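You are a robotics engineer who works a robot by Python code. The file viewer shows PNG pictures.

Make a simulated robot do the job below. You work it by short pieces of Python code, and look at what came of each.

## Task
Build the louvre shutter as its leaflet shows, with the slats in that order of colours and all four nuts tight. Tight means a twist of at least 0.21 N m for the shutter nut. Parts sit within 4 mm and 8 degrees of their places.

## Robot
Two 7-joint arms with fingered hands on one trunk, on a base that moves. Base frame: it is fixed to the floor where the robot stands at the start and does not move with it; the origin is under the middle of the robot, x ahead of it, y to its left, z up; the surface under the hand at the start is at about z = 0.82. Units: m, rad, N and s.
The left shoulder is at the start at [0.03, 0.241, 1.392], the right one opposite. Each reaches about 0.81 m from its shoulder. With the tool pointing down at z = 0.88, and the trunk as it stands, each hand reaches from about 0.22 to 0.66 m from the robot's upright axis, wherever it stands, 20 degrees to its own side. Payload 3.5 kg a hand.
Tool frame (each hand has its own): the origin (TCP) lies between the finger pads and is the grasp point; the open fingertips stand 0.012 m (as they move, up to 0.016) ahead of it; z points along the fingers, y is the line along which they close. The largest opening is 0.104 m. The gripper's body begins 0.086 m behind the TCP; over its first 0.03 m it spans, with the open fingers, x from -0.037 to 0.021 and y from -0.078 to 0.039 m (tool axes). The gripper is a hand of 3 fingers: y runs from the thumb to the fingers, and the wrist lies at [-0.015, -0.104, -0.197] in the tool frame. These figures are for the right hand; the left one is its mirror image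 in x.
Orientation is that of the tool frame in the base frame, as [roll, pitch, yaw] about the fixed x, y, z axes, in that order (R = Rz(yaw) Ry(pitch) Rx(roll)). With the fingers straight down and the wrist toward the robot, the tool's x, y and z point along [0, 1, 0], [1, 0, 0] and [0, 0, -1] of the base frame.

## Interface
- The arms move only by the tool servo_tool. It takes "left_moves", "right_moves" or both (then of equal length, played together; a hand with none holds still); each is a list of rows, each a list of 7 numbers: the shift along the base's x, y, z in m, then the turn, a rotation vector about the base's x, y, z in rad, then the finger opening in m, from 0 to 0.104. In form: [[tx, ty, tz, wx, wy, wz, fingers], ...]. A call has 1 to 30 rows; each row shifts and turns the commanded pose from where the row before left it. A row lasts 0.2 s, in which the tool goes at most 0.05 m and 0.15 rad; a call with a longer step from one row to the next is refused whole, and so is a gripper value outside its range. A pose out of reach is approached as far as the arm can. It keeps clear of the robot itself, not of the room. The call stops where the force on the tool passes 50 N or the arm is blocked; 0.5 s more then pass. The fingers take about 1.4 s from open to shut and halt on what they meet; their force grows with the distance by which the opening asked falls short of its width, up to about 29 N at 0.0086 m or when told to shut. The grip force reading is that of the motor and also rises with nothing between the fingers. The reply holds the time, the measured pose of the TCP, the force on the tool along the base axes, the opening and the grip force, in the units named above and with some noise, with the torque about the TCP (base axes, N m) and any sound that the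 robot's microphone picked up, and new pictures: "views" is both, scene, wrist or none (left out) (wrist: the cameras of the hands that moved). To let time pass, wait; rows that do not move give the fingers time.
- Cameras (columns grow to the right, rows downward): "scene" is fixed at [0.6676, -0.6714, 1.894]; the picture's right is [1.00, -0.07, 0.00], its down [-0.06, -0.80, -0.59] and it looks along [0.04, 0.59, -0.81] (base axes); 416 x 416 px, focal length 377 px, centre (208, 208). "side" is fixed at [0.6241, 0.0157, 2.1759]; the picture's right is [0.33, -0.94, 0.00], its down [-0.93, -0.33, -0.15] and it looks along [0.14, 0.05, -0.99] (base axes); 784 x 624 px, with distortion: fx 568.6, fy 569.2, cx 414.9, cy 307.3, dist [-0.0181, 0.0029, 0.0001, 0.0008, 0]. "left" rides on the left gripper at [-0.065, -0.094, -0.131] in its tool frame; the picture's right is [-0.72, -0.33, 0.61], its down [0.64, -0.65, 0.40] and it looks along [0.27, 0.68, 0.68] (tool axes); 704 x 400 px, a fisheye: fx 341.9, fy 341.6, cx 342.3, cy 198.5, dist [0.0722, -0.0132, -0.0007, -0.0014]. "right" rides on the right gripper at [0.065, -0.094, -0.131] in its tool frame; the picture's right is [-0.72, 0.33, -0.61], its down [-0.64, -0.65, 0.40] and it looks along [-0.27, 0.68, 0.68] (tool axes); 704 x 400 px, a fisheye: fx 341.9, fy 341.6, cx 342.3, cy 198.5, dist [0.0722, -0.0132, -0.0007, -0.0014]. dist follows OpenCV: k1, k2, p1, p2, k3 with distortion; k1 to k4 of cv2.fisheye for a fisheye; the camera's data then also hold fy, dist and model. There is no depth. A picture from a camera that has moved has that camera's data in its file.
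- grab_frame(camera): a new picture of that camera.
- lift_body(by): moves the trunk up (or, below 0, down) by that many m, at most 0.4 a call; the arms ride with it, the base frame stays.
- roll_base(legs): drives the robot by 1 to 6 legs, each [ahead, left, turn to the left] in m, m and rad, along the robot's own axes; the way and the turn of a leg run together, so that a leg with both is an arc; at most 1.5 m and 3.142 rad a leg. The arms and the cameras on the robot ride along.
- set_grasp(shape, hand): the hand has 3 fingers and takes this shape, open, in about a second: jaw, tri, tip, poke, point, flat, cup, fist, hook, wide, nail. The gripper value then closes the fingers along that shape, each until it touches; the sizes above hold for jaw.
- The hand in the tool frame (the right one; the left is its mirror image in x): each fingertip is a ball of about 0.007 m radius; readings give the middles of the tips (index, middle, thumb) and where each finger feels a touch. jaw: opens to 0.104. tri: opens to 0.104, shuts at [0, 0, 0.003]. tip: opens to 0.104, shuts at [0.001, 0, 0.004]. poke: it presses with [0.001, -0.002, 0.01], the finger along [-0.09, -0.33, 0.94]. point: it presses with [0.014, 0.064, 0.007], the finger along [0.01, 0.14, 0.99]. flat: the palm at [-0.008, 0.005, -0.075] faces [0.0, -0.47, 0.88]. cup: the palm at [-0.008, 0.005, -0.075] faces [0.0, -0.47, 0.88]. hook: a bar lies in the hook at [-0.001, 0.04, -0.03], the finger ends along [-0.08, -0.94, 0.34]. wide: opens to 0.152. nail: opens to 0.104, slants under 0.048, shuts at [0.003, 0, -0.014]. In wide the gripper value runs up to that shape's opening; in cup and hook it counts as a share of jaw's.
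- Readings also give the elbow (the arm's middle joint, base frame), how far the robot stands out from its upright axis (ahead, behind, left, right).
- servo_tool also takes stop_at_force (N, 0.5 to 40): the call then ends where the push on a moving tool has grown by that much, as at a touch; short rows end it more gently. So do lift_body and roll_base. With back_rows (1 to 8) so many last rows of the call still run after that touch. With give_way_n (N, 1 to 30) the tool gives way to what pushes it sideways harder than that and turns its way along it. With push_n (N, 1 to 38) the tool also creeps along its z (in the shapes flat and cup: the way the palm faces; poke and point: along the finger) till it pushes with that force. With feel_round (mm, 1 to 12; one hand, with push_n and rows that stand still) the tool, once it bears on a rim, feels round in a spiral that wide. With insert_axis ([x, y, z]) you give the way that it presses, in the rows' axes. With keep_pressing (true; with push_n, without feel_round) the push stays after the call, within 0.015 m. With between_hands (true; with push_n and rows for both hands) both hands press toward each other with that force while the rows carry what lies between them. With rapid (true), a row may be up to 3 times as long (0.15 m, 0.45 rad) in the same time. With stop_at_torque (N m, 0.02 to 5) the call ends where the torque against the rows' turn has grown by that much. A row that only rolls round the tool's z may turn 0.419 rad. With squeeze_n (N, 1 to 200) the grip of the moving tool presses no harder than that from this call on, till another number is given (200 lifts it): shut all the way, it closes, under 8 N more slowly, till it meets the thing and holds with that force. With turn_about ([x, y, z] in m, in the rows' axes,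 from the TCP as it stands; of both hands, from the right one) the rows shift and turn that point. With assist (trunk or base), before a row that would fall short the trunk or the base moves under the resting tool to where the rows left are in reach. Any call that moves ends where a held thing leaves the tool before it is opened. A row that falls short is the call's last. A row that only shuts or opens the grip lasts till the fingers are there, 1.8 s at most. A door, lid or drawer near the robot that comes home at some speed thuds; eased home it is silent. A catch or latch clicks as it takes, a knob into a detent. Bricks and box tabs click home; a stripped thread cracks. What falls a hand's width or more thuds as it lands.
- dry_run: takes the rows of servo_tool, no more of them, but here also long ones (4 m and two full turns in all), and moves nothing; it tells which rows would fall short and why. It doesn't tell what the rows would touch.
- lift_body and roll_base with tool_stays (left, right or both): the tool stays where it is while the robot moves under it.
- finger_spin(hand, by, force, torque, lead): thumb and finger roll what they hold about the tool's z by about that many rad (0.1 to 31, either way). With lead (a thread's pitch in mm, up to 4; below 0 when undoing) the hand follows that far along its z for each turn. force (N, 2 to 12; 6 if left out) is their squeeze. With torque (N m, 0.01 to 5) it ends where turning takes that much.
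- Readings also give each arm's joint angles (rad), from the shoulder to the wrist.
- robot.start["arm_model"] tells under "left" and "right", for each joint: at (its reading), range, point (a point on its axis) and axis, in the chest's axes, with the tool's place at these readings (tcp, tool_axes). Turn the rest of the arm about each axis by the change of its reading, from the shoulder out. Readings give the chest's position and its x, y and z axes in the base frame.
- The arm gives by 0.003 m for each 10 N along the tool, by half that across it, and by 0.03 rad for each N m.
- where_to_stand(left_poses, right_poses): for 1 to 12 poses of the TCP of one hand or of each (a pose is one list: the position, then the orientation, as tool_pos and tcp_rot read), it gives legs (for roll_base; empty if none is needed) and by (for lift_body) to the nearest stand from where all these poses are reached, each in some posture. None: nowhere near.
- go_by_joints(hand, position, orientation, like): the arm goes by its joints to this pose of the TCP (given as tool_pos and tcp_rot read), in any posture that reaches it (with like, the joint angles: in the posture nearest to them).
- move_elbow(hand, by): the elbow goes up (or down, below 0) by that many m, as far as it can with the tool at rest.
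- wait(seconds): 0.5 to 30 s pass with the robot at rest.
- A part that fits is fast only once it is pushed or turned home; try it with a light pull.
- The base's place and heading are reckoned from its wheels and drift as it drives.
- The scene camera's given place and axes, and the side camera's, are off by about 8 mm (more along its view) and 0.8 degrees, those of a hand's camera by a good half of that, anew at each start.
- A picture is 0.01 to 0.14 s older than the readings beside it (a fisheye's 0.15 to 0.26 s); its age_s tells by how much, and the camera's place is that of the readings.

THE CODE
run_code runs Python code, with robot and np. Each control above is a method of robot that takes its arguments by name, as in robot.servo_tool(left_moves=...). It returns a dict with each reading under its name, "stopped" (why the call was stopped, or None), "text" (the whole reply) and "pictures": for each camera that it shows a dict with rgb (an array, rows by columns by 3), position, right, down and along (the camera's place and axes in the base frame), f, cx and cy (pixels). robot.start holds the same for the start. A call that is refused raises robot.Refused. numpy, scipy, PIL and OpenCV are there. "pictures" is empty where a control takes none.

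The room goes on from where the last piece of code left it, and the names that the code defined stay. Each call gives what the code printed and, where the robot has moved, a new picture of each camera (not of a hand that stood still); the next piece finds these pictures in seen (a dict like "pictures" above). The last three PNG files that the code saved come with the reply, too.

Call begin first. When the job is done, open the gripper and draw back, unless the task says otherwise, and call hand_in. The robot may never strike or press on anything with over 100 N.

Request:
begin()

```text
The code runs in /workdir/runs/start0.
t: 0.0
left_tool_pos: [0.3817, 0.3292, 1.1189]
left_tcp_rot: [3.141, 0.001, 1.57]
left_force: [0.1, 0.8, -0.1]
left_moment: [-0.02, -0.03, 0.0]
left_gripper_width: 0.1036
left_finger_force: 0.0
left_shape: jaw
left_fingertips: [[-0.006, 0.058, 0.0037], [0.0107, 0.0589, 0.0044], [0.0, -0.0588, 0.0012]]
left_joint angles: [0.028, 0.787, 0.073, 2.349, 0.654, -1.569, 0.478]
left_elbow: [0.0607, 0.4543, 1.1797]
right_tool_pos: [0.3951, -0.1087, 1.1452]
right_tcp_rot: [-3.141, 0.0, 1.571]
right_force: [-0.4, 0.7, -0.1]
right_moment: [0.01, -0.02, 0.03]
right_gripper_width: 0.1036
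right_finger_force: 0.0
right_shape: jaw
right_fingertips: [[0.006, 0.0582, 0.0029], [-0.0109, 0.0591, 0.0039], [0.0, -0.059, 0.0017]]
right_joint angles: [0.325, -0.131, -0.401, 2.299, -0.276, -2.005, 0.225]
right_elbow: [0.1393, -0.1911, 1.1152]
trunk travel left (down, up): [-0.486, 0.268]
robot x, y, heading: [0.0006, -0.005, -0.001]
stands out: [0.471, 0.24, 0.532, 0.3]
chest position: [0.0096, 0.0001, 1.3921]
chest axes: [[0.9996, 0.0, -0.0266], [0.0, 1.0, 0.0], [0.0266, 0.0, 0.9996]]
at 0 s; pictures: scene, right, left, side
```

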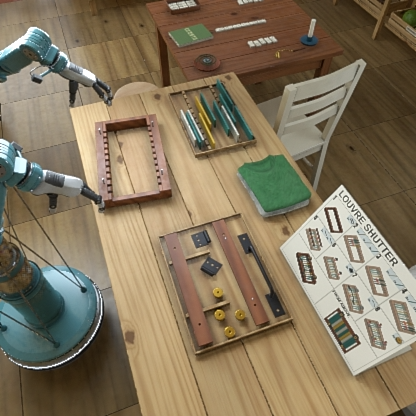

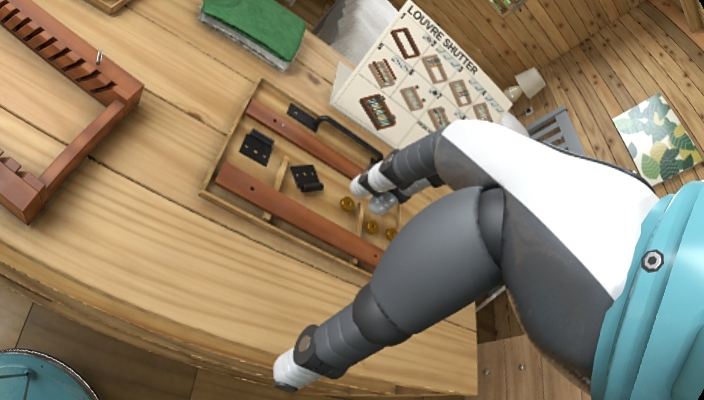

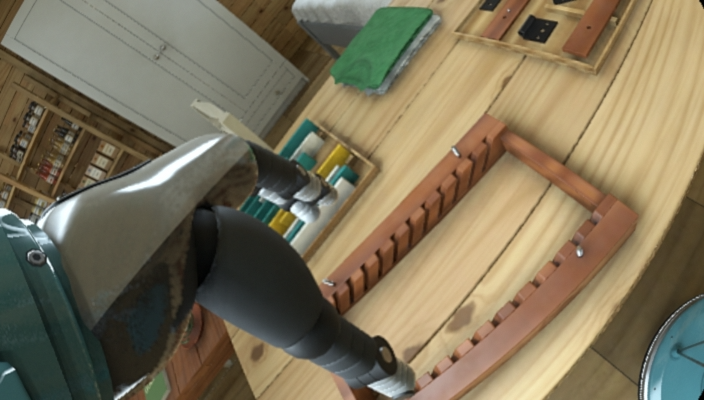

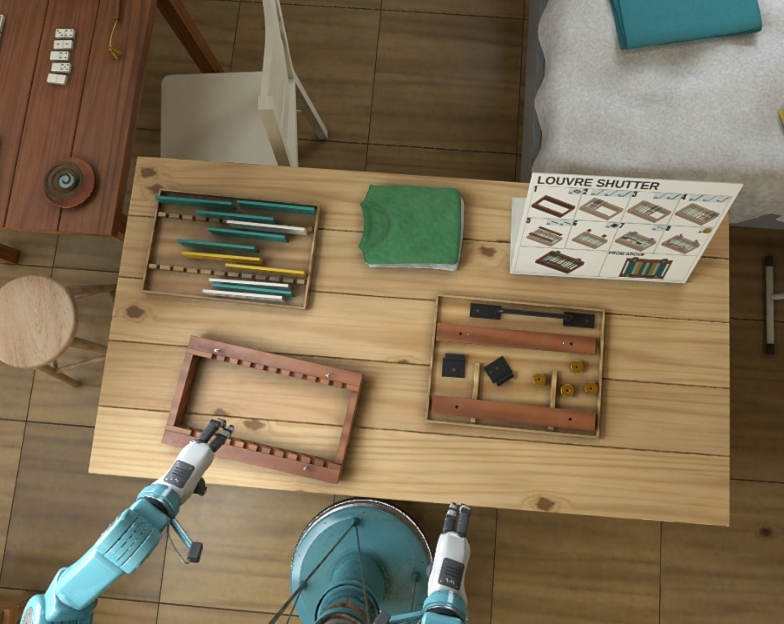

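```python
from PIL import Image
import cv2, json
print(robot.start.keys())
for k,v in robot.start['pictures'].items():
    print(k,{a:(b if a!='rgb' else b.shape) for a,b in v.items()})
print(robot.start['arm_model'])
def crop(p,box,s,name):
    im=Image.fromarray(p['rgb'] if isinstance(p,dict) else p).crop(box)
    im=im.resize((int(im.width*s),int(im.height*s)),Image.LANCZOS); im.save(name)
P=robot.start['pictures']
crop(P['side'],(495,160,755,300),5,'a.png')
crop(P['side'],(130,170,400,500),4,'b.png')
crop(P['side'],(410,280,630,450),5,'c.png')
```

```text
dict_keys(['stopped', 'text', 't', 'left_tool_pos', 'left_tcp_rot', 'left_force', 'left_moment', 'left_gripper_width', 'left_finger_force', 'left_shape', 'left_fingertips', 'left_joint angles', 'left_elbow', 'right_tool_pos', 'right_tcp_rot', 'right_force', 'right_moment', 'right_gripper_width', 'right_finger_force', 'right_shape', 'right_fingertips', 'right_joint angles', 'right_elbow', 'trunk travel left (down, up)', 'robot x, y, heading', 'stands out', 'chest position', 'chest axes', 'pictures', 'arm_model'])
scene {'position': array([ 0.6676, -0.6714,  1.894 ]), 'right': array([ 0.9974, -0.0718,  0.    ]), 'down': array([-0.0579, -0.8048, -0.5907]), 'along': array([ 0.0424,  0.5892, -0.8069]), 'f': 377.0, 'cx': 208.0, 'cy': 208.0, 'age_s': 0.081, 'rgb': (416, 416, 3)}
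right {'position': array([ 0.3001, -0.0428,  1.2765]), 'right': array([ 0.326 , -0.7196,  0.6132]), 'down': array([-0.6526, -0.6406, -0.4047]), 'along': array([ 0.684 , -0.2682, -0.6784]), 'f': 341.9, 'cx': 342.3, 'cy': 198.5, 'fy': 341.6, 'dist': array([ 0.0722, -0.0132, -0.0007, -0.0014]), 'model': 'fisheye', 'age_s': 0.22, 'rgb': (400, 704, 3)}
left {'position': array([0.2859, 0.2625, 1.2485]), 'right': array([-0.3282, -0.7186, -0.6132]), 'down': array([-0.6521,  0.642 , -0.4033]), 'along': array([ 0.6834,  0.2676, -0.6792]), 'f': 341.9, 'cx': 342.3, 'cy': 198.5, 'fy': 341.6, 'dist': array([ 0.0722, -0.0132, -0.0007, -0.0014]), 'model': 'fisheye', 'age_s': 0.189, 'rgb': (400, 704, 3)}
side {'position': array([0.6241, 0.0157, 2.1759]), 'right': array([ 0.3334, -0.9428,  0.    ]), 'down': array([-0.9319, -0.3295, -0.1517]), 'along': array([ 0.143 ,  0.0506, -0.9884]), 'f': 568.6, 'cx': 414.9, 'cy': 307.3, 'fy': 569.2, 'dist': array([-0.0181,  0.0029,  0.0001,  0.0008,  0.    ]), 'model': 'radial', 'age_s': 0.054, 'rgb': (624, 784, 3)}
{'left': {'at': [0.02775, 0.78679, 0.07313, 2.34869, 0.65415, -1.5694, 0.47822], 'range': [[-1.15192, 2.96706], [-0.40143, 2.56563], [-2.56563, 2.56563], [0.03491, 2.51327], [-2.86234, 2.86234], [-2.00713, 2.00713], [-3.00197, 3.00197]], 'point': [[0.02, 0.1735, 0.0], [0.02, 0.2405, 0.0], [0.0218, 0.3046, -0.0639], [0.0545, 0.4556, -0.2106], [0.1369, 0.4301, -0.1743], [0.2686, 0.343, -0.0698], [0.3029, 0.343, -0.1128]], 'axis': [[0.0, -1.0, 0.0], [0.9996, 0.0, 0.0278], [-0.0196, -0.7081, 0.7058], [0.0927, -0.7042, -0.7039], [-0.6954, 0.4602, -0.5519], [-0.36, -0.8878, -0.2866], [-0.6228, 0.0, 0.7824]], 'slides': [False, False, False, False, False, False, False], 'tcp': [0.3782, 0.3279, -0.2642], 'tool_axes': [[0.0, 1.0, 0.0], [0.9996, 0.0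, 0.0266], [0.0266, 0.0, -0.9996]]}, 'right': {'at': [0.32376, -0.1309, -0.40212, 2.29877, -0.27524, -2.00556, 0.2255], 'range': [[-1.15192, 2.96706], [-0.40143, 2.56563], [-2.56563, 2.56563], [0.03491, 2.51327], [-2.86234, 2.86234], [-2.00713, 2.00713], [-3.00197, 3.00197]], 'point': [[0.02, -0.1735, 0.0], [0.02, -0.2405, 0.0], [0.0485, -0.2287, -0.085], [0.1397, -0.19, -0.2737], [0.2011, -0.1617, -0.2089], [0.2824, -0.1233, -0.0423], [0.3166, -0.1233, -0.0853]], 'axis': [[0.0, -1.0, 0.0], [-0.948, 0.0, -0.3182], [0.3155, 0.1306, -0.9399], [0.4093, -0.9124, 0.0106], [0.4292, 0.2028, 0.8801], [0.175, -0.9747, 0.1392], [0.6228, 0.0001, -0.7824]], 'slides': [False, False, False, False, False, False, False], 'tcp': [0.392, -0.1082, -0.2367], 'tool_axes': [[0.0, 1.0, 0.0001], [0.9996, 0.0, 0.0266], [0.0266, 0.0001, -0.9996]]}}
at 0 s; pictures: a.png, b.png, c.png
```

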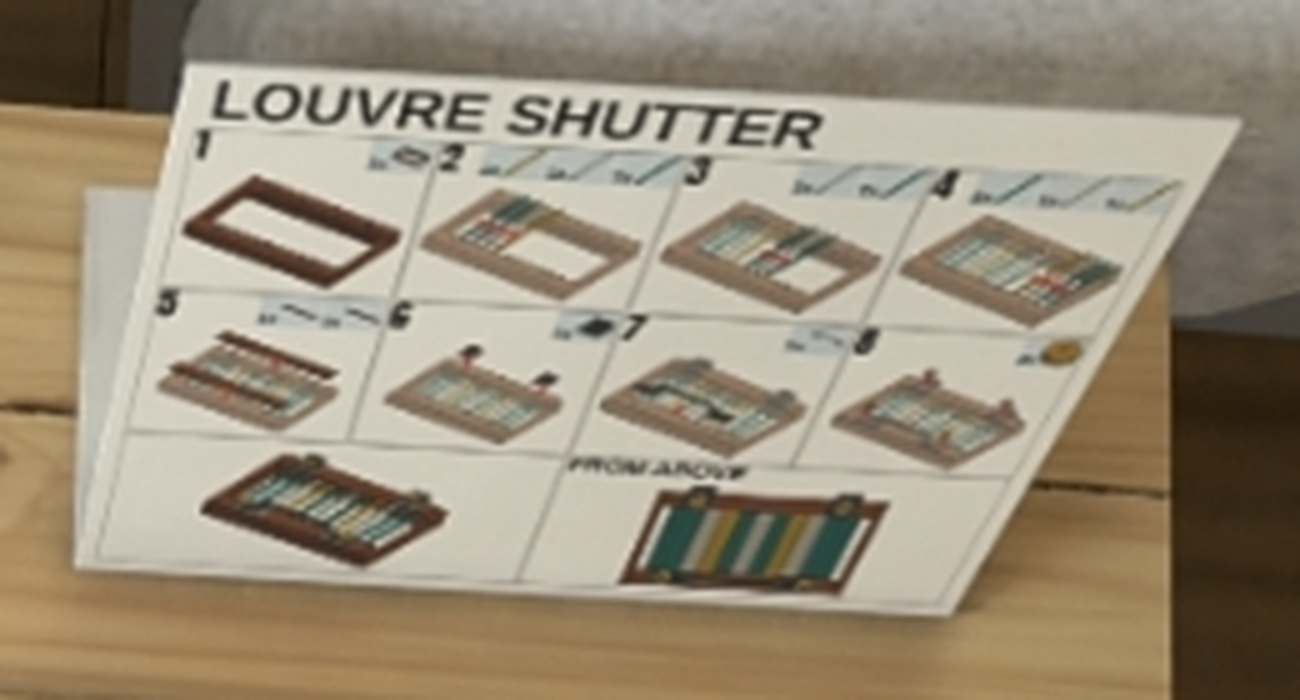

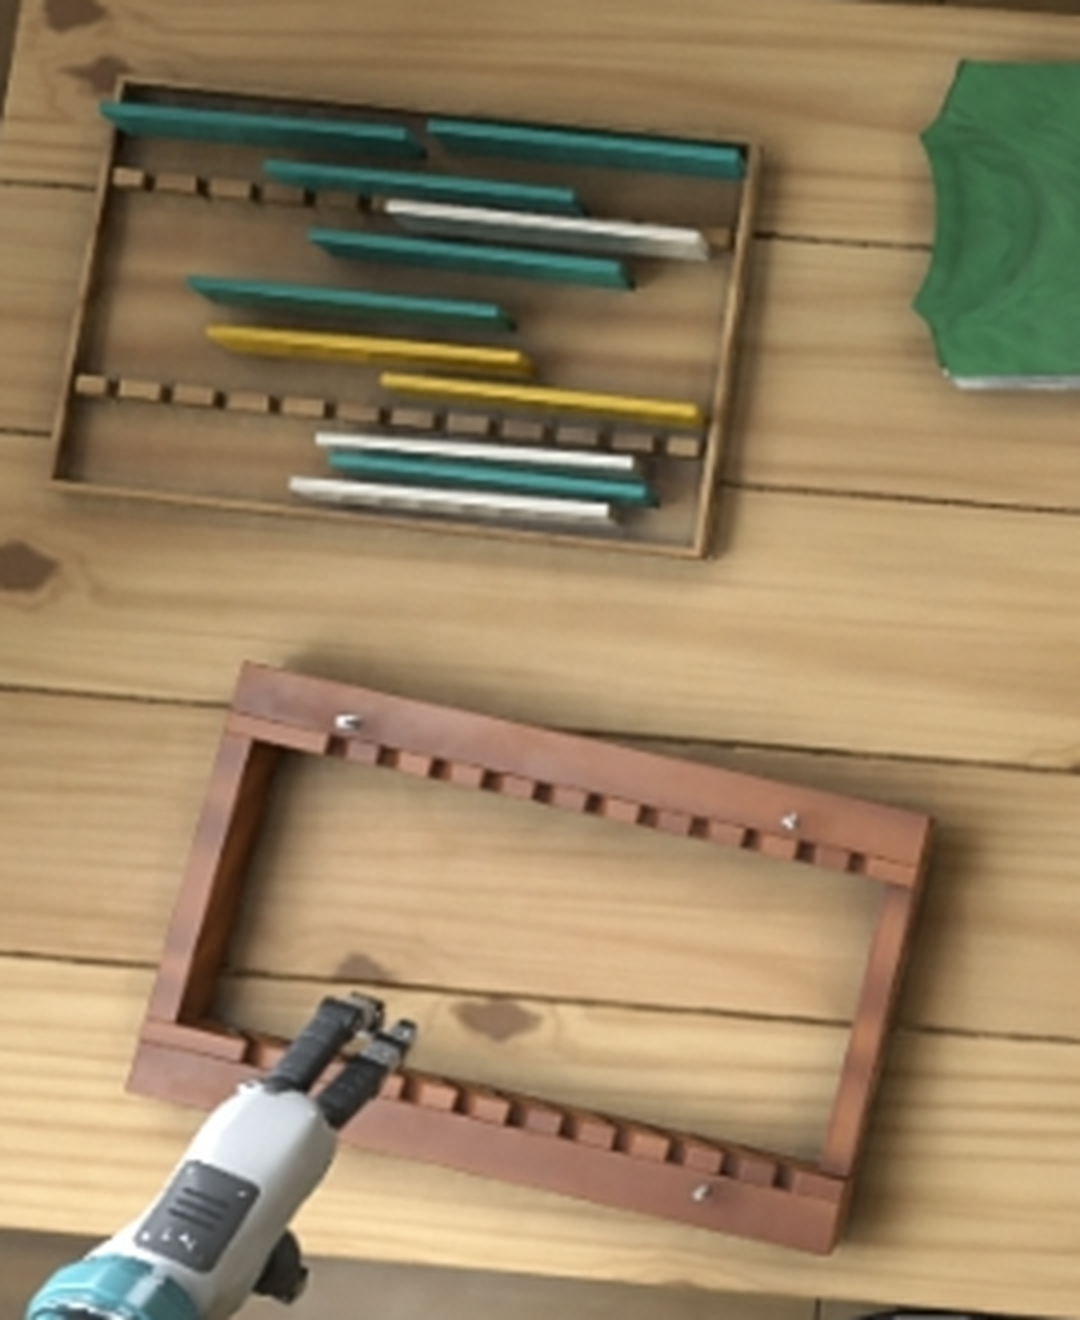

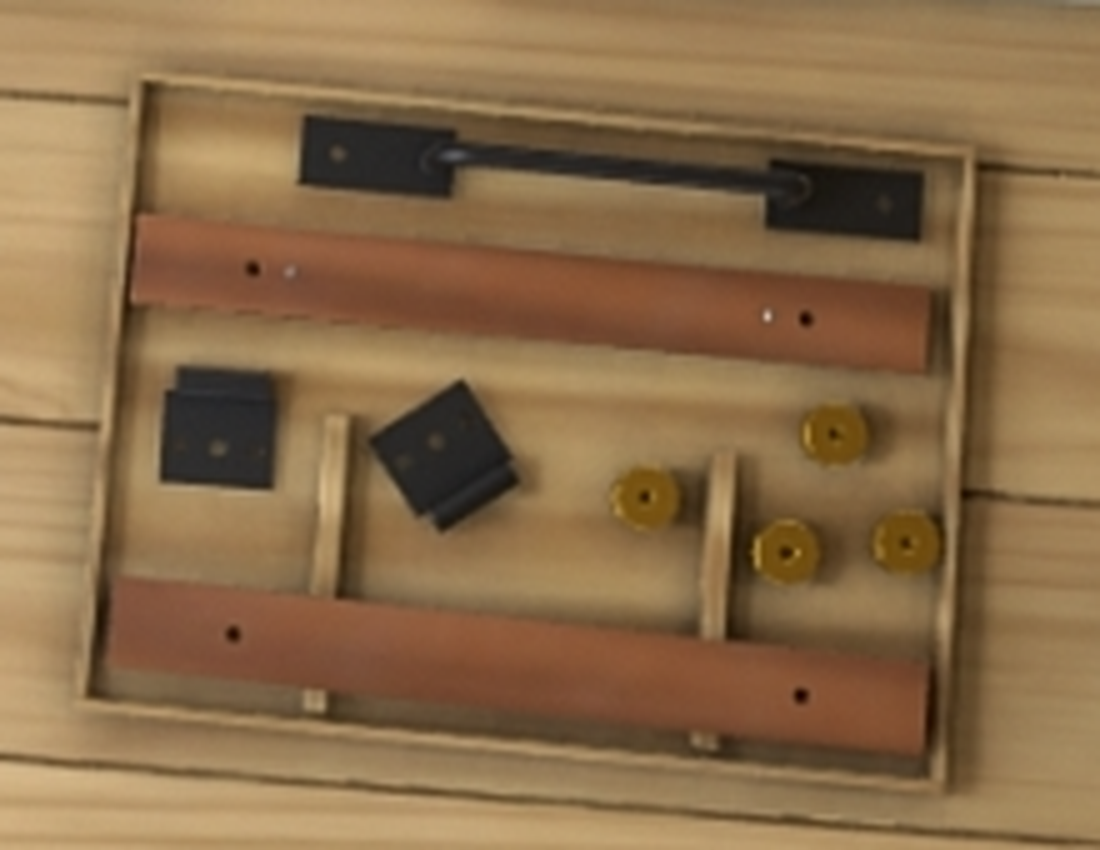

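```python
from scipy.spatial.transform import Rotation as Rot
np.set_printoptions(precision=4,suppress=True,linewidth=160)
def ray(p,uv):
    uv=np.asarray(uv,float).reshape(-1,1,2)
    K=np.array([[p['f'],0,p['cx']],[0,p.get('fy',p['f']),p['cy']],[0,0,1]])
    m=p.get('model')
    if m=='fisheye':
        xy=(uv.reshape(-1,2)-[p['cx'],p['cy']])/[p['f'],p['fy']]
        td=np.linalg.norm(xy,axis=1); k=p['dist']; th=td.copy()
        for _ in range(15):
            f=th*(1+k[0]*th**2+k[1]*th**4+k[2]*th**6+k[3]*th**8)-td
            th-=f/(1+3*k[0]*th**2+5*k[1]*th**4+7*k[2]*th**6+9*k[3]*th**8)
        s=np.sin(th)/np.maximum(td,1e-9)
        d=np.c_[xy*s[:,None],np.cos(th)]
    else:
        n=cv2.undistortPoints(uv,K,np.array(p['dist']) if m=='radial' else None).reshape(-1,2)
        d=np.c_[n,np.ones(len(n))]
    R=np.array([p['right'],p['down'],p['along']])
    d=d@R; return d/np.linalg.norm(d,axis=1,keepdims=True)
def bp(p,uv,z):
    d=ray(p,uv); o=np.array(p['position'])
    r=o+d*((z-o[2])/d[:,2])[:,None]
    return r[0] if np.ndim(uv)==1 else r
def proj(p,X):
    X=np.asarray(X,float); one=X.ndim==1; X=X.reshape(-1,3)
    R=np.array([p['right'],p['down'],p['along']]); c=(X-p['position'])@R.T
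    m=p.get('model'); fy=p.get('fy',p['f'])
    if m=='fisheye':
        r=np.hypot(c[:,0],c[:,1]); th=np.arctan2(r,c[:,2]); k=p['dist']
        td=th*(1+k[0]*th**2+k[1]*th**4+k[2]*th**6+k[3]*th**8)
        n=c[:,:2]*(td/np.maximum(r,1e-12))[:,None]
    else:
        n=c[:,:2]/c[:,2:]
        if m=='radial':
            k1,k2,p1,p2,k3=p['dist']; x,y=n.T; r2=x*x+y*y; g=1+k1*r2+k2*r2**2+k3*r2**3
            n=np.c_[x*g+2*p1*x*y+p2*(r2+2*x*x), y*g+p1*(r2+2*y*y)+2*p2*x*y]
    uv=n*[p['f'],fy]+[p['cx'],p['cy']]
    return uv[0] if one else uv
def tri(ps,uvs):
    A=np.zeros((3,3));b=np.zeros(3);L=[]
    for p,uv in zip(ps,uvs):
        d=ray(p,uv)[0];M=np.eye(3)-np.outer(d,d);A+=M;b+=M@p['position'];L.append((M,p['position']))
    X=np.linalg.solve(A,b)
    return X,[round(float(np.linalg.norm(M@(X-o))),4) for M,o in L]
S0=P['side']
for n,uv,z in [('frameTL',(191,336),.86),('frameTR',(363,374),.86),('frameBR',(338,483),.86),('frameBL',(162,442),.86),
 ('rackTL',(160,190),.84),('rackTR',(320,206),.84),('rackBR',(307,309),.84),('rackBL',(143,291),.84),
 ('trayTL',(438,295),.84),('trayTR',(605,310),.84),('trayBR',(599,437),.84),('trayBL',(426,419),.84),
 ('leafBL',(510,274),.82),('leafBR',(685,283),.82),('tabBL',(89,472),.82),('tabBR',(729,525),.82),('tabTL',(137,157),.82)]:
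    print(n,bp(S0,uv,z))
print(tri([S0,P['scene']],[(533,173),(342,185)]))
print(tri([S0,P['scene']],[(510,274),(280,248)]))
print(tri([S0,P['scene']],[(685,283),(354,375)]))
print(tri([S0,P['scene']],[(363,374),(171,193)]))
```

```text
frameTL [0.5767 0.5528 0.86  ]
frameTR [0.6284 0.144  0.86  ]
frameBR [0.382 0.113 0.86 ]
frameBL [0.3315 0.5217 0.86  ]
rackTL [0.8834 0.7749 0.84  ]
rackTR [0.9761 0.3866 0.84  ]
rackBR [0.728  0.3247 0.84  ]
rackBL [0.6371 0.7125 0.84  ]
trayTL [0.8637 0.042  0.84  ]
trayTR [ 0.962  -0.3443  0.84  ]
trayBR [ 0.6742 -0.4158  0.84  ]
trayBL [ 0.5802 -0.0269  0.84  ]
leafBL [ 0.9747 -0.1059  0.82  ]
leafBR [ 1.096  -0.5151  0.82  ]
tabBL [0.202  0.6716 0.82  ]
tabBR [ 0.5846 -0.7618  0.82  ]
tabTL [0.9482 0.8767 0.82  ]
(array([ 1.0837, -0.0572,  1.1265]), [0.0155, 0.0155])
(array([ 0.9448, -0.0999,  0.8832]), [0.0132, 0.0132])
(array([ 1.0548, -0.4809,  0.9018]), [0.0121, 0.0121])
(array([0.6137, 0.1401, 0.8841]), [0.0147, 0.0147])
at 0 s; pictures: none, as the robot has not moved
```

```python
import time
A=np.radians(15)
def rpy(R): return Rot.from_matrix(R).as_euler('xyz')
def Rm(r): return Rot.from_euler('xyz',r).as_matrix()
def Rz(a): return Rot.from_rotvec([0,0,a]).as_matrix()
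RD=np.array([[0,1,0],[1,0,0],[0,0,-1.]]).T
def pose(p,R): return list(map(float,p))+list(map(float,rpy(R)))
for p in [(0.68,0.53,0.86),(0.8,0.55,0.86),(0.9,0.68,0.86),(0.93,0.48,0.86)]:
    r=robot.where_to_stand(left_poses=[pose(p,Rz(A)@RD)]); print(p,r['text'])
r=robot.where_to_stand(right_poses=[pose((0.88,-0.15,0.86),Rz(A)@RD)]); print(r)
crop(P['scene'],(60,60,300,230),5,'a.png')
crop(P['left'],(200,80,420,280),5,'b.png')
crop(P['scene'],(0,0,140,416),3,'c.png')
```

```text
(0.68, 0.53, 0.86) legs: [[0.075, 0.075, 0.0]]
by: -0.3
(0.8, 0.55, 0.86) legs: [[0.15, 0.075, 0.0], [0.0, 0.0, -0.262]]
by: -0.3
(0.9, 0.68, 0.86) legs: [[0.075, 0.3, 0.0], [0.0, 0.0, -0.524]]
by: -0.3
(0.93, 0.48, 0.86) legs: [[0.15, 0.075, 0.0], [0.0, 0.0, -0.524]]
by: -0.3
{'stopped': None, 'text': 'legs: [[0.15, 0.0, 0.0], [0.0, 0.0, 0.262]]\nby: -0.3', 'legs': [[0.15, 0.0, 0.0], [0.0, 0.0, 0.262]], 'by': -0.3, 'pictures': {}}
at 0 s; pictures: scene, side, a.png, b.png, c.png
```

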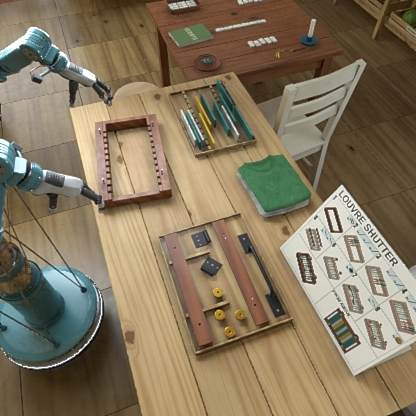

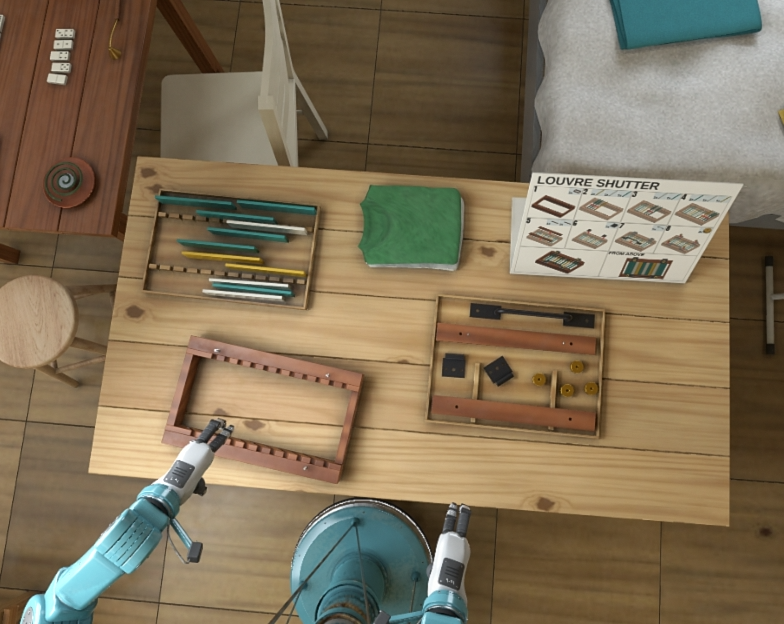

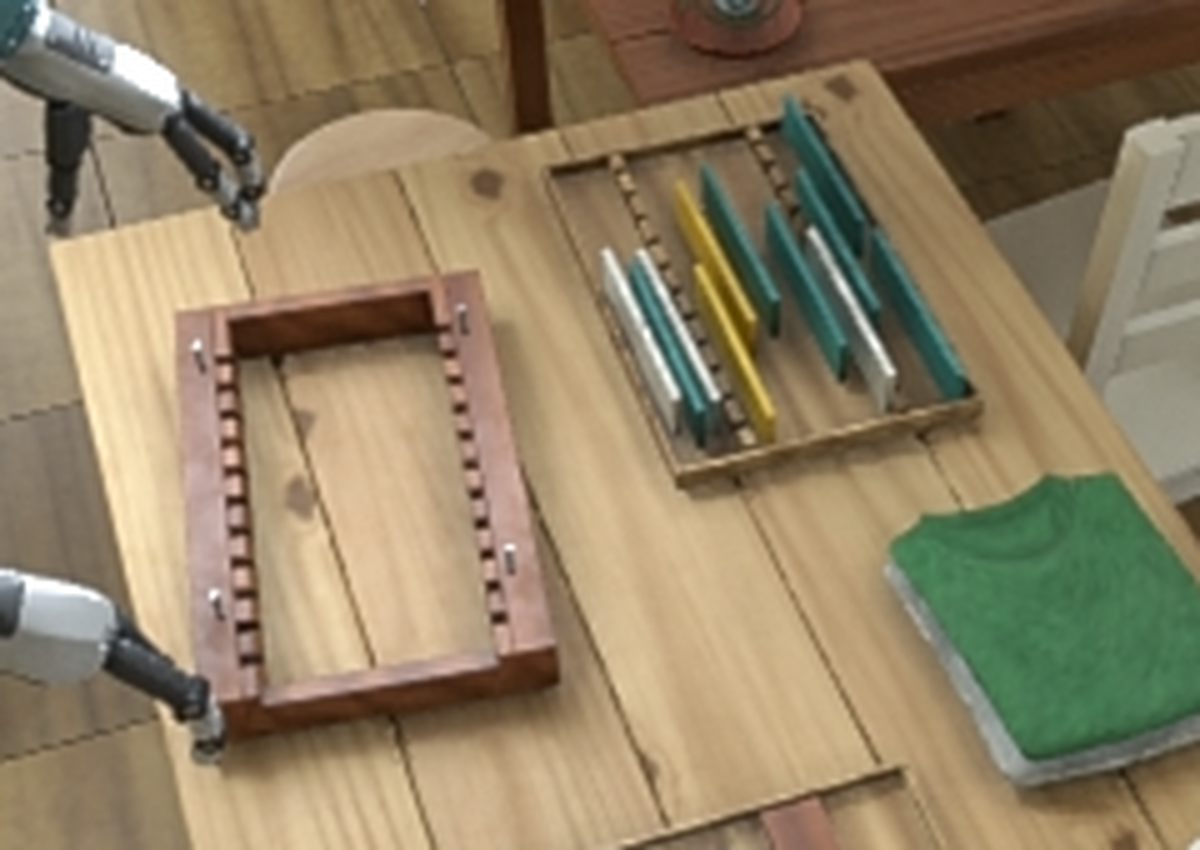

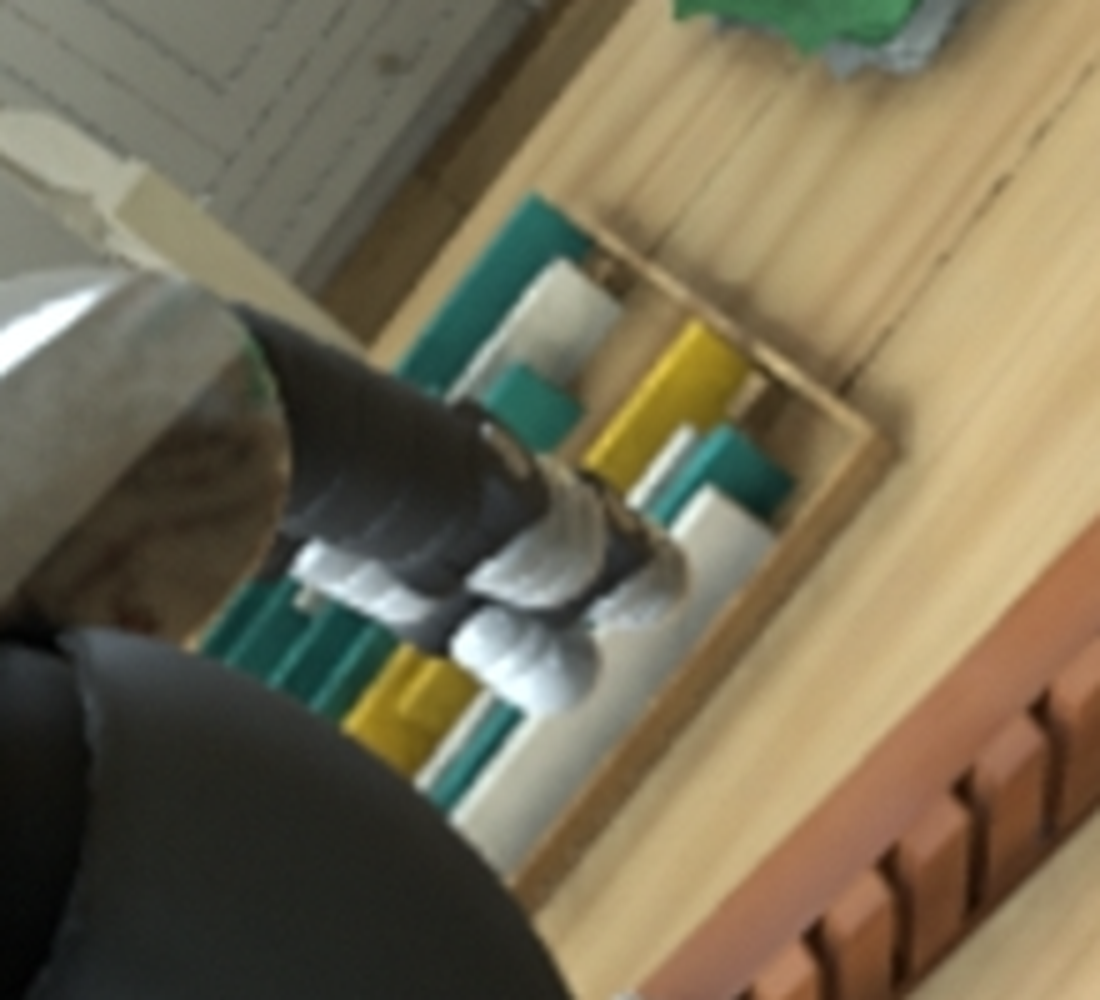

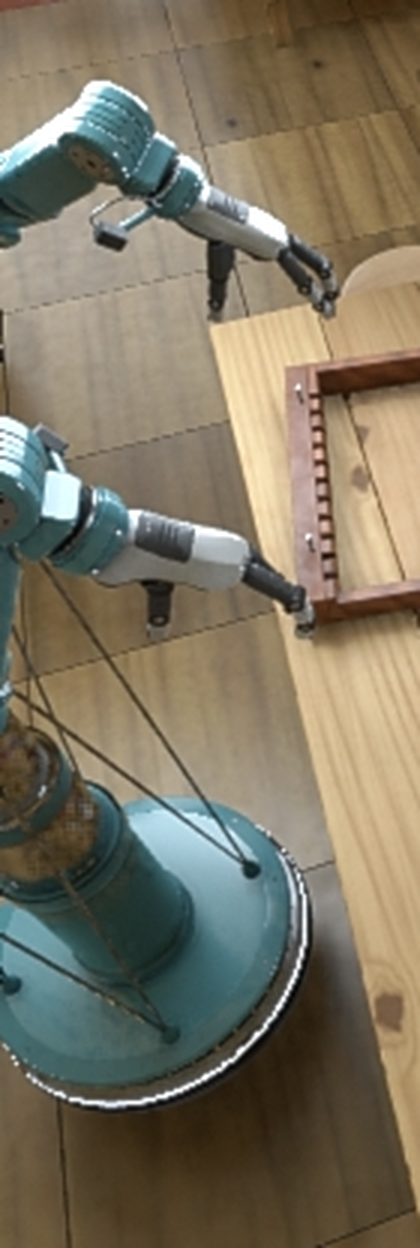

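```python
ST={'r':robot.start}
def upd(r,show=False):
    if 'left_tool_pos' in r: ST['r']=r
    if r.get('stopped'): print('STOPPED:',r['stopped'])
    if show: print(r['text'])
    return r
def cur(h):
    r=ST['r']; return np.array(r[h+'_tool_pos'],float),Rm(r[h+'_tcp_rot'])
r=upd(robot.roll_base(legs=[[0,0,0.262],[0.10,-0.22,0]]),True)
print(r.keys())
```

```text
t: 3.2
left_tool_pos: [0.4392, 0.2223, 1.1174]
left_tcp_rot: [-3.14, 0.001, 1.822]
left_force: [-1.0, 0.8, -0.7]
left_moment: [-0.03, 0.01, 0.03]
left_gripper_width: 0.1036
left_finger_force: 0.1
left_shape: jaw
left_fingertips: [[-0.006, 0.058, 0.0037], [0.0107, 0.0589, 0.0044], [0.0, -0.0588, 0.0012]]
left_joint angles: [0.028, 0.787, 0.073, 2.349, 0.654, -1.569, 0.478]
left_elbow: [0.0967, 0.2648, 1.1805]
right_tool_pos: [0.5624, -0.1963, 1.1452]
right_tcp_rot: [-3.141, 0.001, 1.821]
right_force: [-0.1, 0.6, 0.2]
right_moment: [-0.01, -0.02, 0.03]
right_gripper_width: 0.1036
right_finger_force: 0.1
right_shape: jaw
right_fingertips: [[0.006, 0.0582, 0.0029], [-0.0109, 0.0591, 0.0039], [0.0, -0.059, 0.0017]]
right_joint angles: [0.325, -0.131, -0.401, 2.299, -0.276, -2.005, 0.225]
right_elbow: [0.3364, -0.3401, 1.1161]
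trunk travel left (down, up): [-0.486, 0.268]
robot x, y, heading: [0.155, -0.1915, 0.255]
stands out: [0.471, 0.24, 0.532, 0.299]
chest position: [0.162, -0.1876, 1.3913]
chest axes: [[0.9681, 0.2491, -0.0264], [-0.2492, 0.9685, -0.0004], [0.0255, 0.007, 0.9997]]
dict_keys(['stopped', 'text', 't', 'left_tool_pos', 'left_tcp_rot', 'left_force', 'left_moment', 'left_gripper_width', 'left_finger_force', 'left_shape', 'left_fingertips', 'left_joint angles', 'left_elbow', 'right_tool_pos', 'right_tcp_rot', 'right_force', 'right_moment', 'right_gripper_width', 'right_finger_force', 'right_shape', 'right_fingertips', 'right_joint angles', 'right_elbow', 'trunk travel left (down, up)', 'robot x, y, heading', 'stands out', 'chest position', 'chest axes', 'pictures'])
at 3 s; pictures: scene, right, left, side
```

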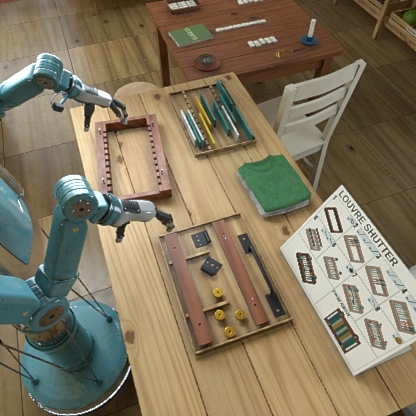

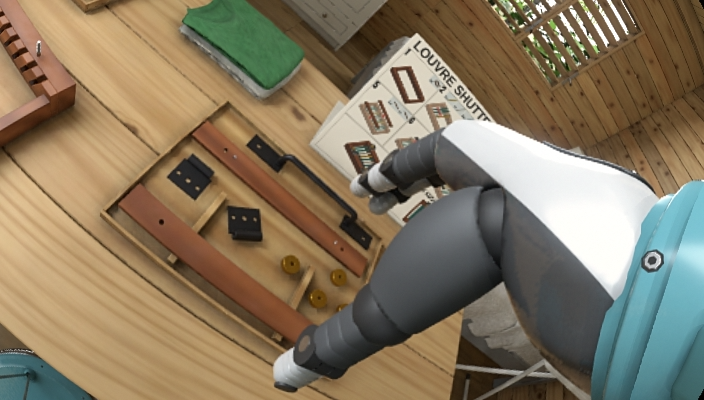

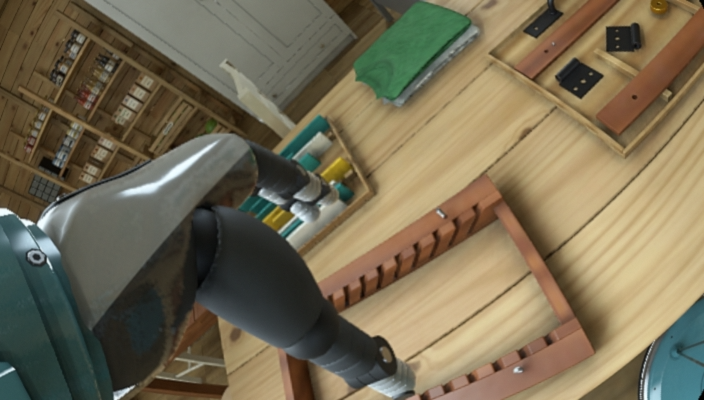

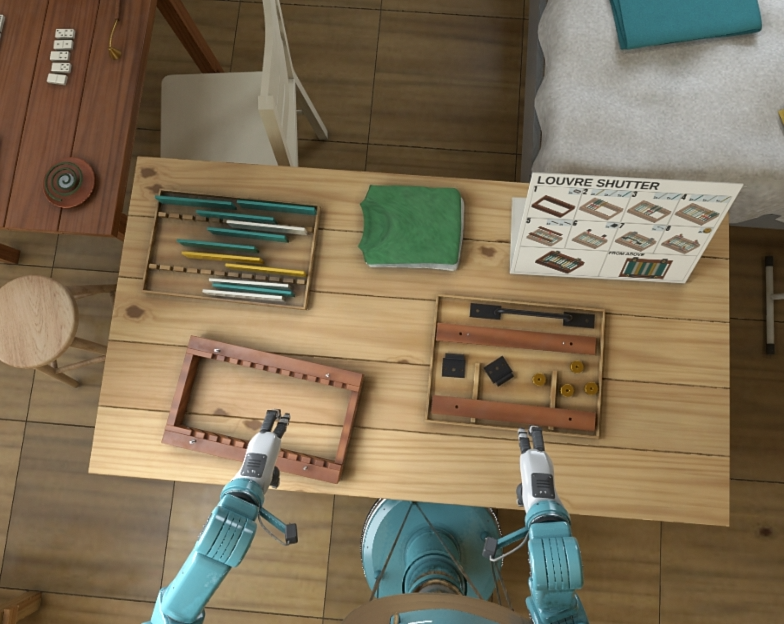

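```python
RT=Rz(A)
def T(u,v,z): return RT@np.array([u,v,z],float)
def toT(p): return np.asarray(p)@RT
GR={'left':0.104,'right':0.104}
def rows_to(p0,R0,p1,R1,g,dl=0.04,da=0.12,n=None,g0=None):
    dp=np.asarray(p1)-p0; w=Rot.from_matrix(R1@R0.T).as_rotvec()
    if n is None: n=max(1,int(np.ceil(np.linalg.norm(dp)/dl)),int(np.ceil(np.linalg.norm(w)/da)))
    return [list(map(float,np.r_[dp/n,w/n,g if g0 is None else g0+(g-g0)*(i+1)/n])) for i in range(n)]
def servo(h,rows,**k):
    r=None
    for i in range(0,len(rows),30):
        r=upd(robot.servo_tool(**{h+'_moves':rows[i:i+30]},**k))
        if r.get('stopped'): break
    GR[h]=rows[-1][6]
    return r
def rep(h,r=None):
    r=r or ST['r']
    print(h,'T',toT(r[h+'_tool_pos']),'rpy',np.array(r[h+'_tcp_rot']),'F',toT(r[h+'_force']).round(1),'w',r[h+'_gripper_width'],'ff',r[h+'_finger_force'],'q',r[h+'_joint angles'])
def move(h,p,R=None,g=None,dl=0.04,da=0.12,quiet=False,**k):
    p0,R0=cur(h); R=R0 if R is None else R; g=GR[h] if g is None else g
    r=servo(h,rows_to(p0,R0,p,R,g,dl,da),**k)
    p1,R1=cur(h); e=np.linalg.norm(p1-p); ea=Rot.from_matrix(R1@R.T).magnitude()
    if not quiet or e>0.004 or ea>0.03: print('move',h,'err %.4f %.3f'%(e,ea),end=' '); rep(h)
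    return r
def dry(h,way,start=None):
    p0,R0=start or cur(h); rows=[]
    for p,R in way:
        rows+=rows_to(p0,R0,p,R,GR[h],n=max(1,min(4,28//len(way)))); p0,R0=np.asarray(p),R
    return robot.dry_run(**{h+'_moves':rows})['text']
CAM={'right':(np.array([0.065,-0.094,-0.131]),None),'left':(np.array([-0.065,-0.094,-0.131]),None)}
def grab(c):
    r=robot.grab_frame(camera=c)
    return r['pictures'][c] if 'pictures' in r else r
for h in ('left','right'):
    p=robot.start['pictures'][h]; t=np.array(robot.start[h+'_tool_pos']); R=Rm(robot.start[h+'_tcp_rot'])
    CAM[h]=(R.T@(p['position']-t), np.array([p['right'],p['down'],p['along']])@R)
    print(CAM[h])
INTR={k:P['right'][k] for k in ('f','fy','cx','cy','dist','model')}
def vcam(h,p,R):
    c,M=CAM[h]; W=M@R.T
    return dict(INTR,position=p+R@c,right=W[0],down=W[1],along=W[2])
def lookpose(h,campos,target,px,Rnom):
    d=ray(vcam(h,np.zeros(3),Rnom),px)[0]; t=target-campos; t/=np.linalg.norm(t)
    ax=np.cross(d,t); s=np.linalg.norm(ax); R=Rot.from_rotvec(ax/s*np.arctan2(s,d@t)).as_matrix()@Rnom
    return campos-R@CAM[h][0],R
RDT=RT@RD
r=upd(robot.set_grasp(shape='fist',hand='right'))
p,R=lookpose('right',T(0.70,-0.50,1.12),T(0.98,-0.54,0.99),(230,180),RDT)
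print(toT(p),RT.T@R); print(dry('right',[(p,R)]))
g=robot.grab_frame(camera='right'); print(g.keys())
```

```text
(array([-0.0669, -0.0957, -0.1296]), array([[-0.7182, -0.328 ,  0.6137],
       [ 0.6419, -0.6528,  0.4023],
       [ 0.2688,  0.6828,  0.6793]]))
(array([ 0.0659, -0.0951, -0.1312]), array([[-0.7197,  0.3255, -0.6134],
       [-0.6405, -0.6525,  0.4051],
       [-0.2683,  0.6843,  0.678 ]]))
[ 0.8389 -0.5877  1.0598] [[ 0.1124  0.8655  0.4881]
 [ 0.9898 -0.0545 -0.1313]
 [-0.087   0.4979 -0.8629]]
every row is in reach
right fingertips at the last pose, as now bent (base frame): [[0.929, -0.346, 1.103], [0.931, -0.361, 1.102], [0.967, -0.327, 1.086]]
dict_keys(['stopped', 'text', 'taken', 'pictures'])
at 5 s; pictures: scene, right, side
```

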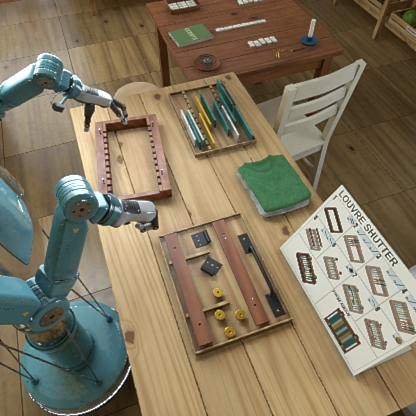

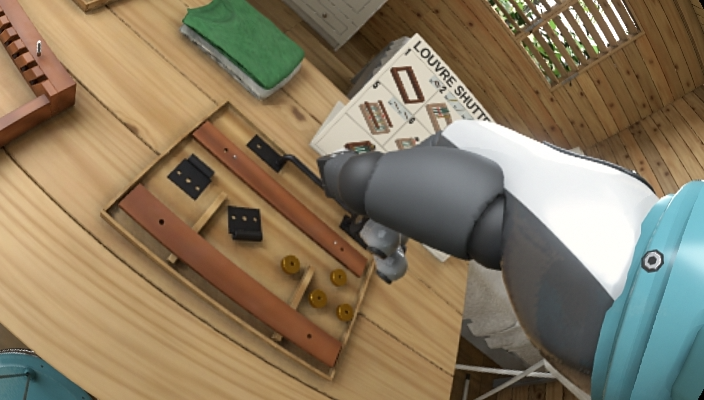

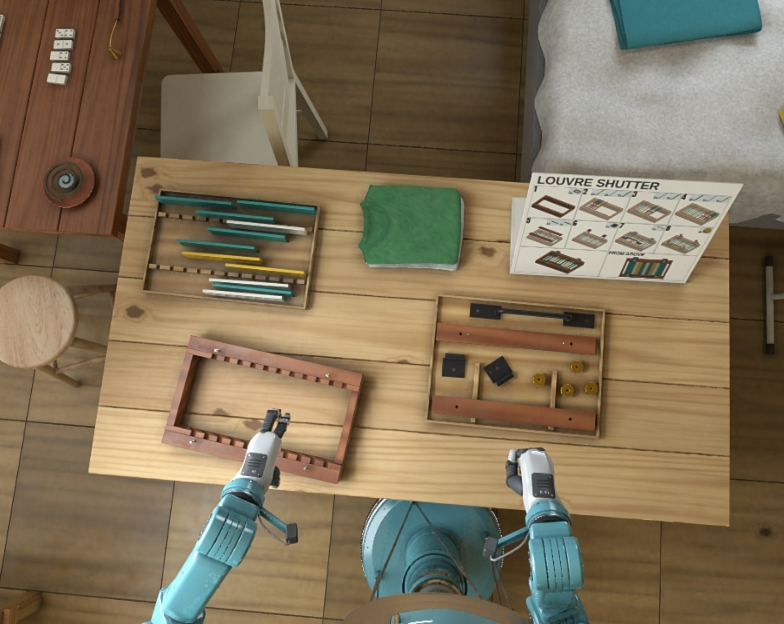

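```python
move('right',p,R)
upd(robot.wait(seconds=0.5))
L1=grab('right')
def ortho(p,o,ex,ey,w,h,res,interp=cv2.INTER_CUBIC):
    X,Y=np.meshgrid(np.arange(int(round(w/res)))*res,np.arange(int(round(h/res)))*res)
    W=o+X[...,None]*ex+Y[...,None]*ey
    uv=proj(p,W.reshape(-1,3)).reshape(X.shape+(2,)).astype(np.float32)
    return cv2.remap(p['rgb'],uv[...,0],uv[...,1],interp)
def save(a,n): Image.fromarray(a).save(n)
sl=np.array([0.36,0,0.93]); 
save(ortho(L1,T(1.055,-0.30,1.18),RT@[0,-1,0],-RT@sl,0.52,0.40,0.00035),'a.png')
```

```text
move right err 0.0033 0.006 right T [ 0.8419 -0.5884  1.0586] rpy [2.616 0.088 1.725] F [-0.8  0.  -1. ] w 0.0002 ff 0.0 q [1.025, 0.25, -0.353, 0.415, 0.257, -0.22, 0.098]
at 9 s; pictures: scene, right, side, a.png
```

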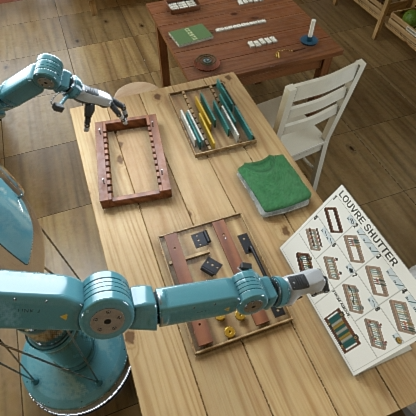

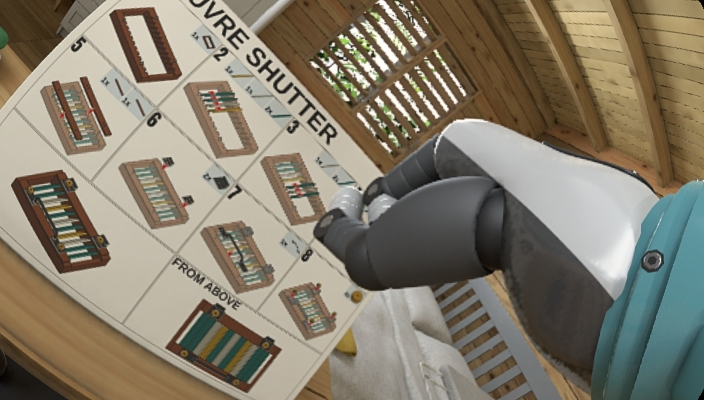

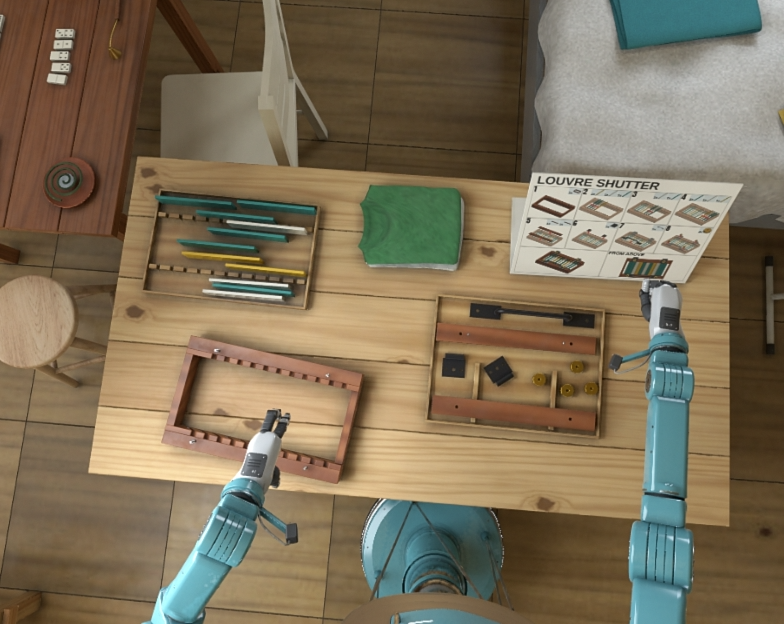

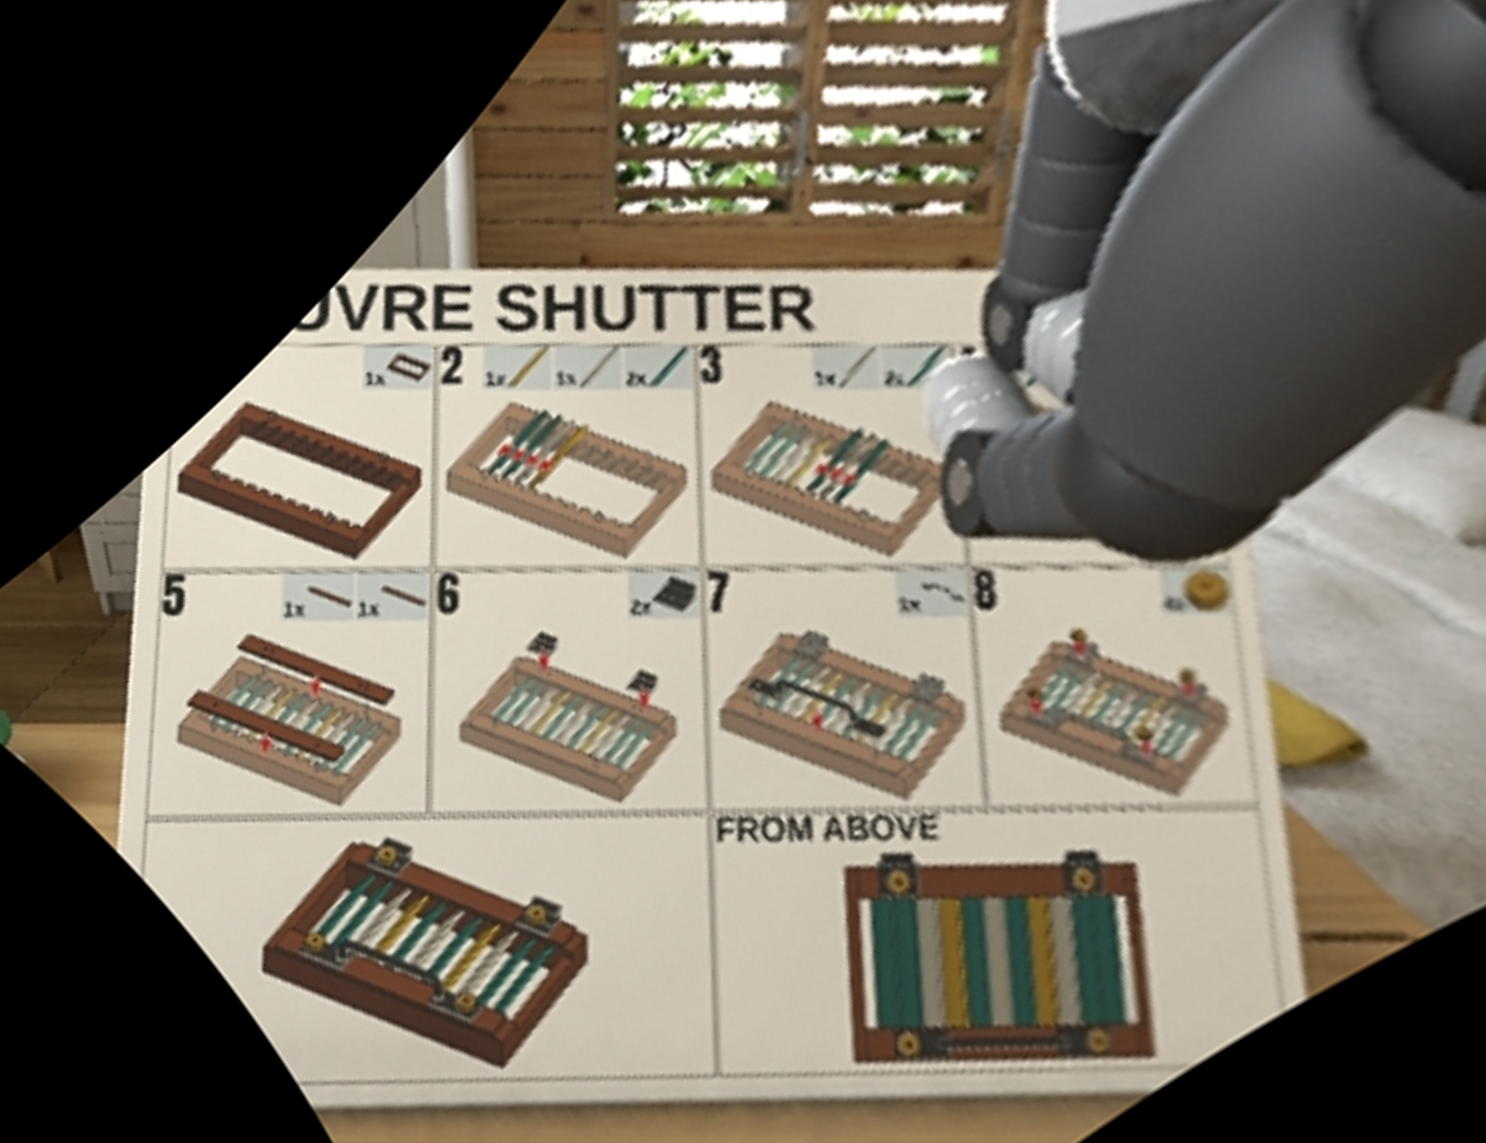

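```python
p,R=lookpose('right',T(0.69,-0.62,1.15),T(1.0,-0.66,1.03),(220,170),RDT)
print(toT(p)); print(dry('right',[(p,R)]))
p,R=lookpose('right',T(0.68,-0.60,1.15),T(1.0,-0.66,1.03),(220,170),RDT)
move('right',p,R); upd(robot.wait(seconds=0.5)); L2=grab('right')
save(ortho(L2,T(1.03,-0.50,1.11),RT@[0,-1,0],-RT@sl,0.28,0.33,0.00028),'a.png')
save(ortho(L1,T(0.955,-0.37,0.92),RT@[0,-1,0],-RT@sl,0.16,0.11,0.00013),'b.png')
save(ortho(L1,T(1.01,-0.35,1.06),RT@[0,-1,0],-RT@sl,0.2,0.17,0.00016),'c.png')
```

```text
[ 0.8295 -0.7124  1.099 ]
every row is in reach
right fingertips at the last pose, as now bent (base frame): [[0.944, -0.469, 1.145], [0.946, -0.484, 1.145], [0.984, -0.452, 1.125]]
move right err 0.0049 0.009 right T [ 0.8108 -0.7008  1.1037] rpy [2.546 0.11  1.631] F [-0.7 -0.8  0.4] w 0.0002 ff 0.0 q [0.878, 0.494, -0.314, 0.75, 0.361, -0.332, 0.091]
at 11 s; pictures: scene, right, side, a.png, b.png, c.png
```

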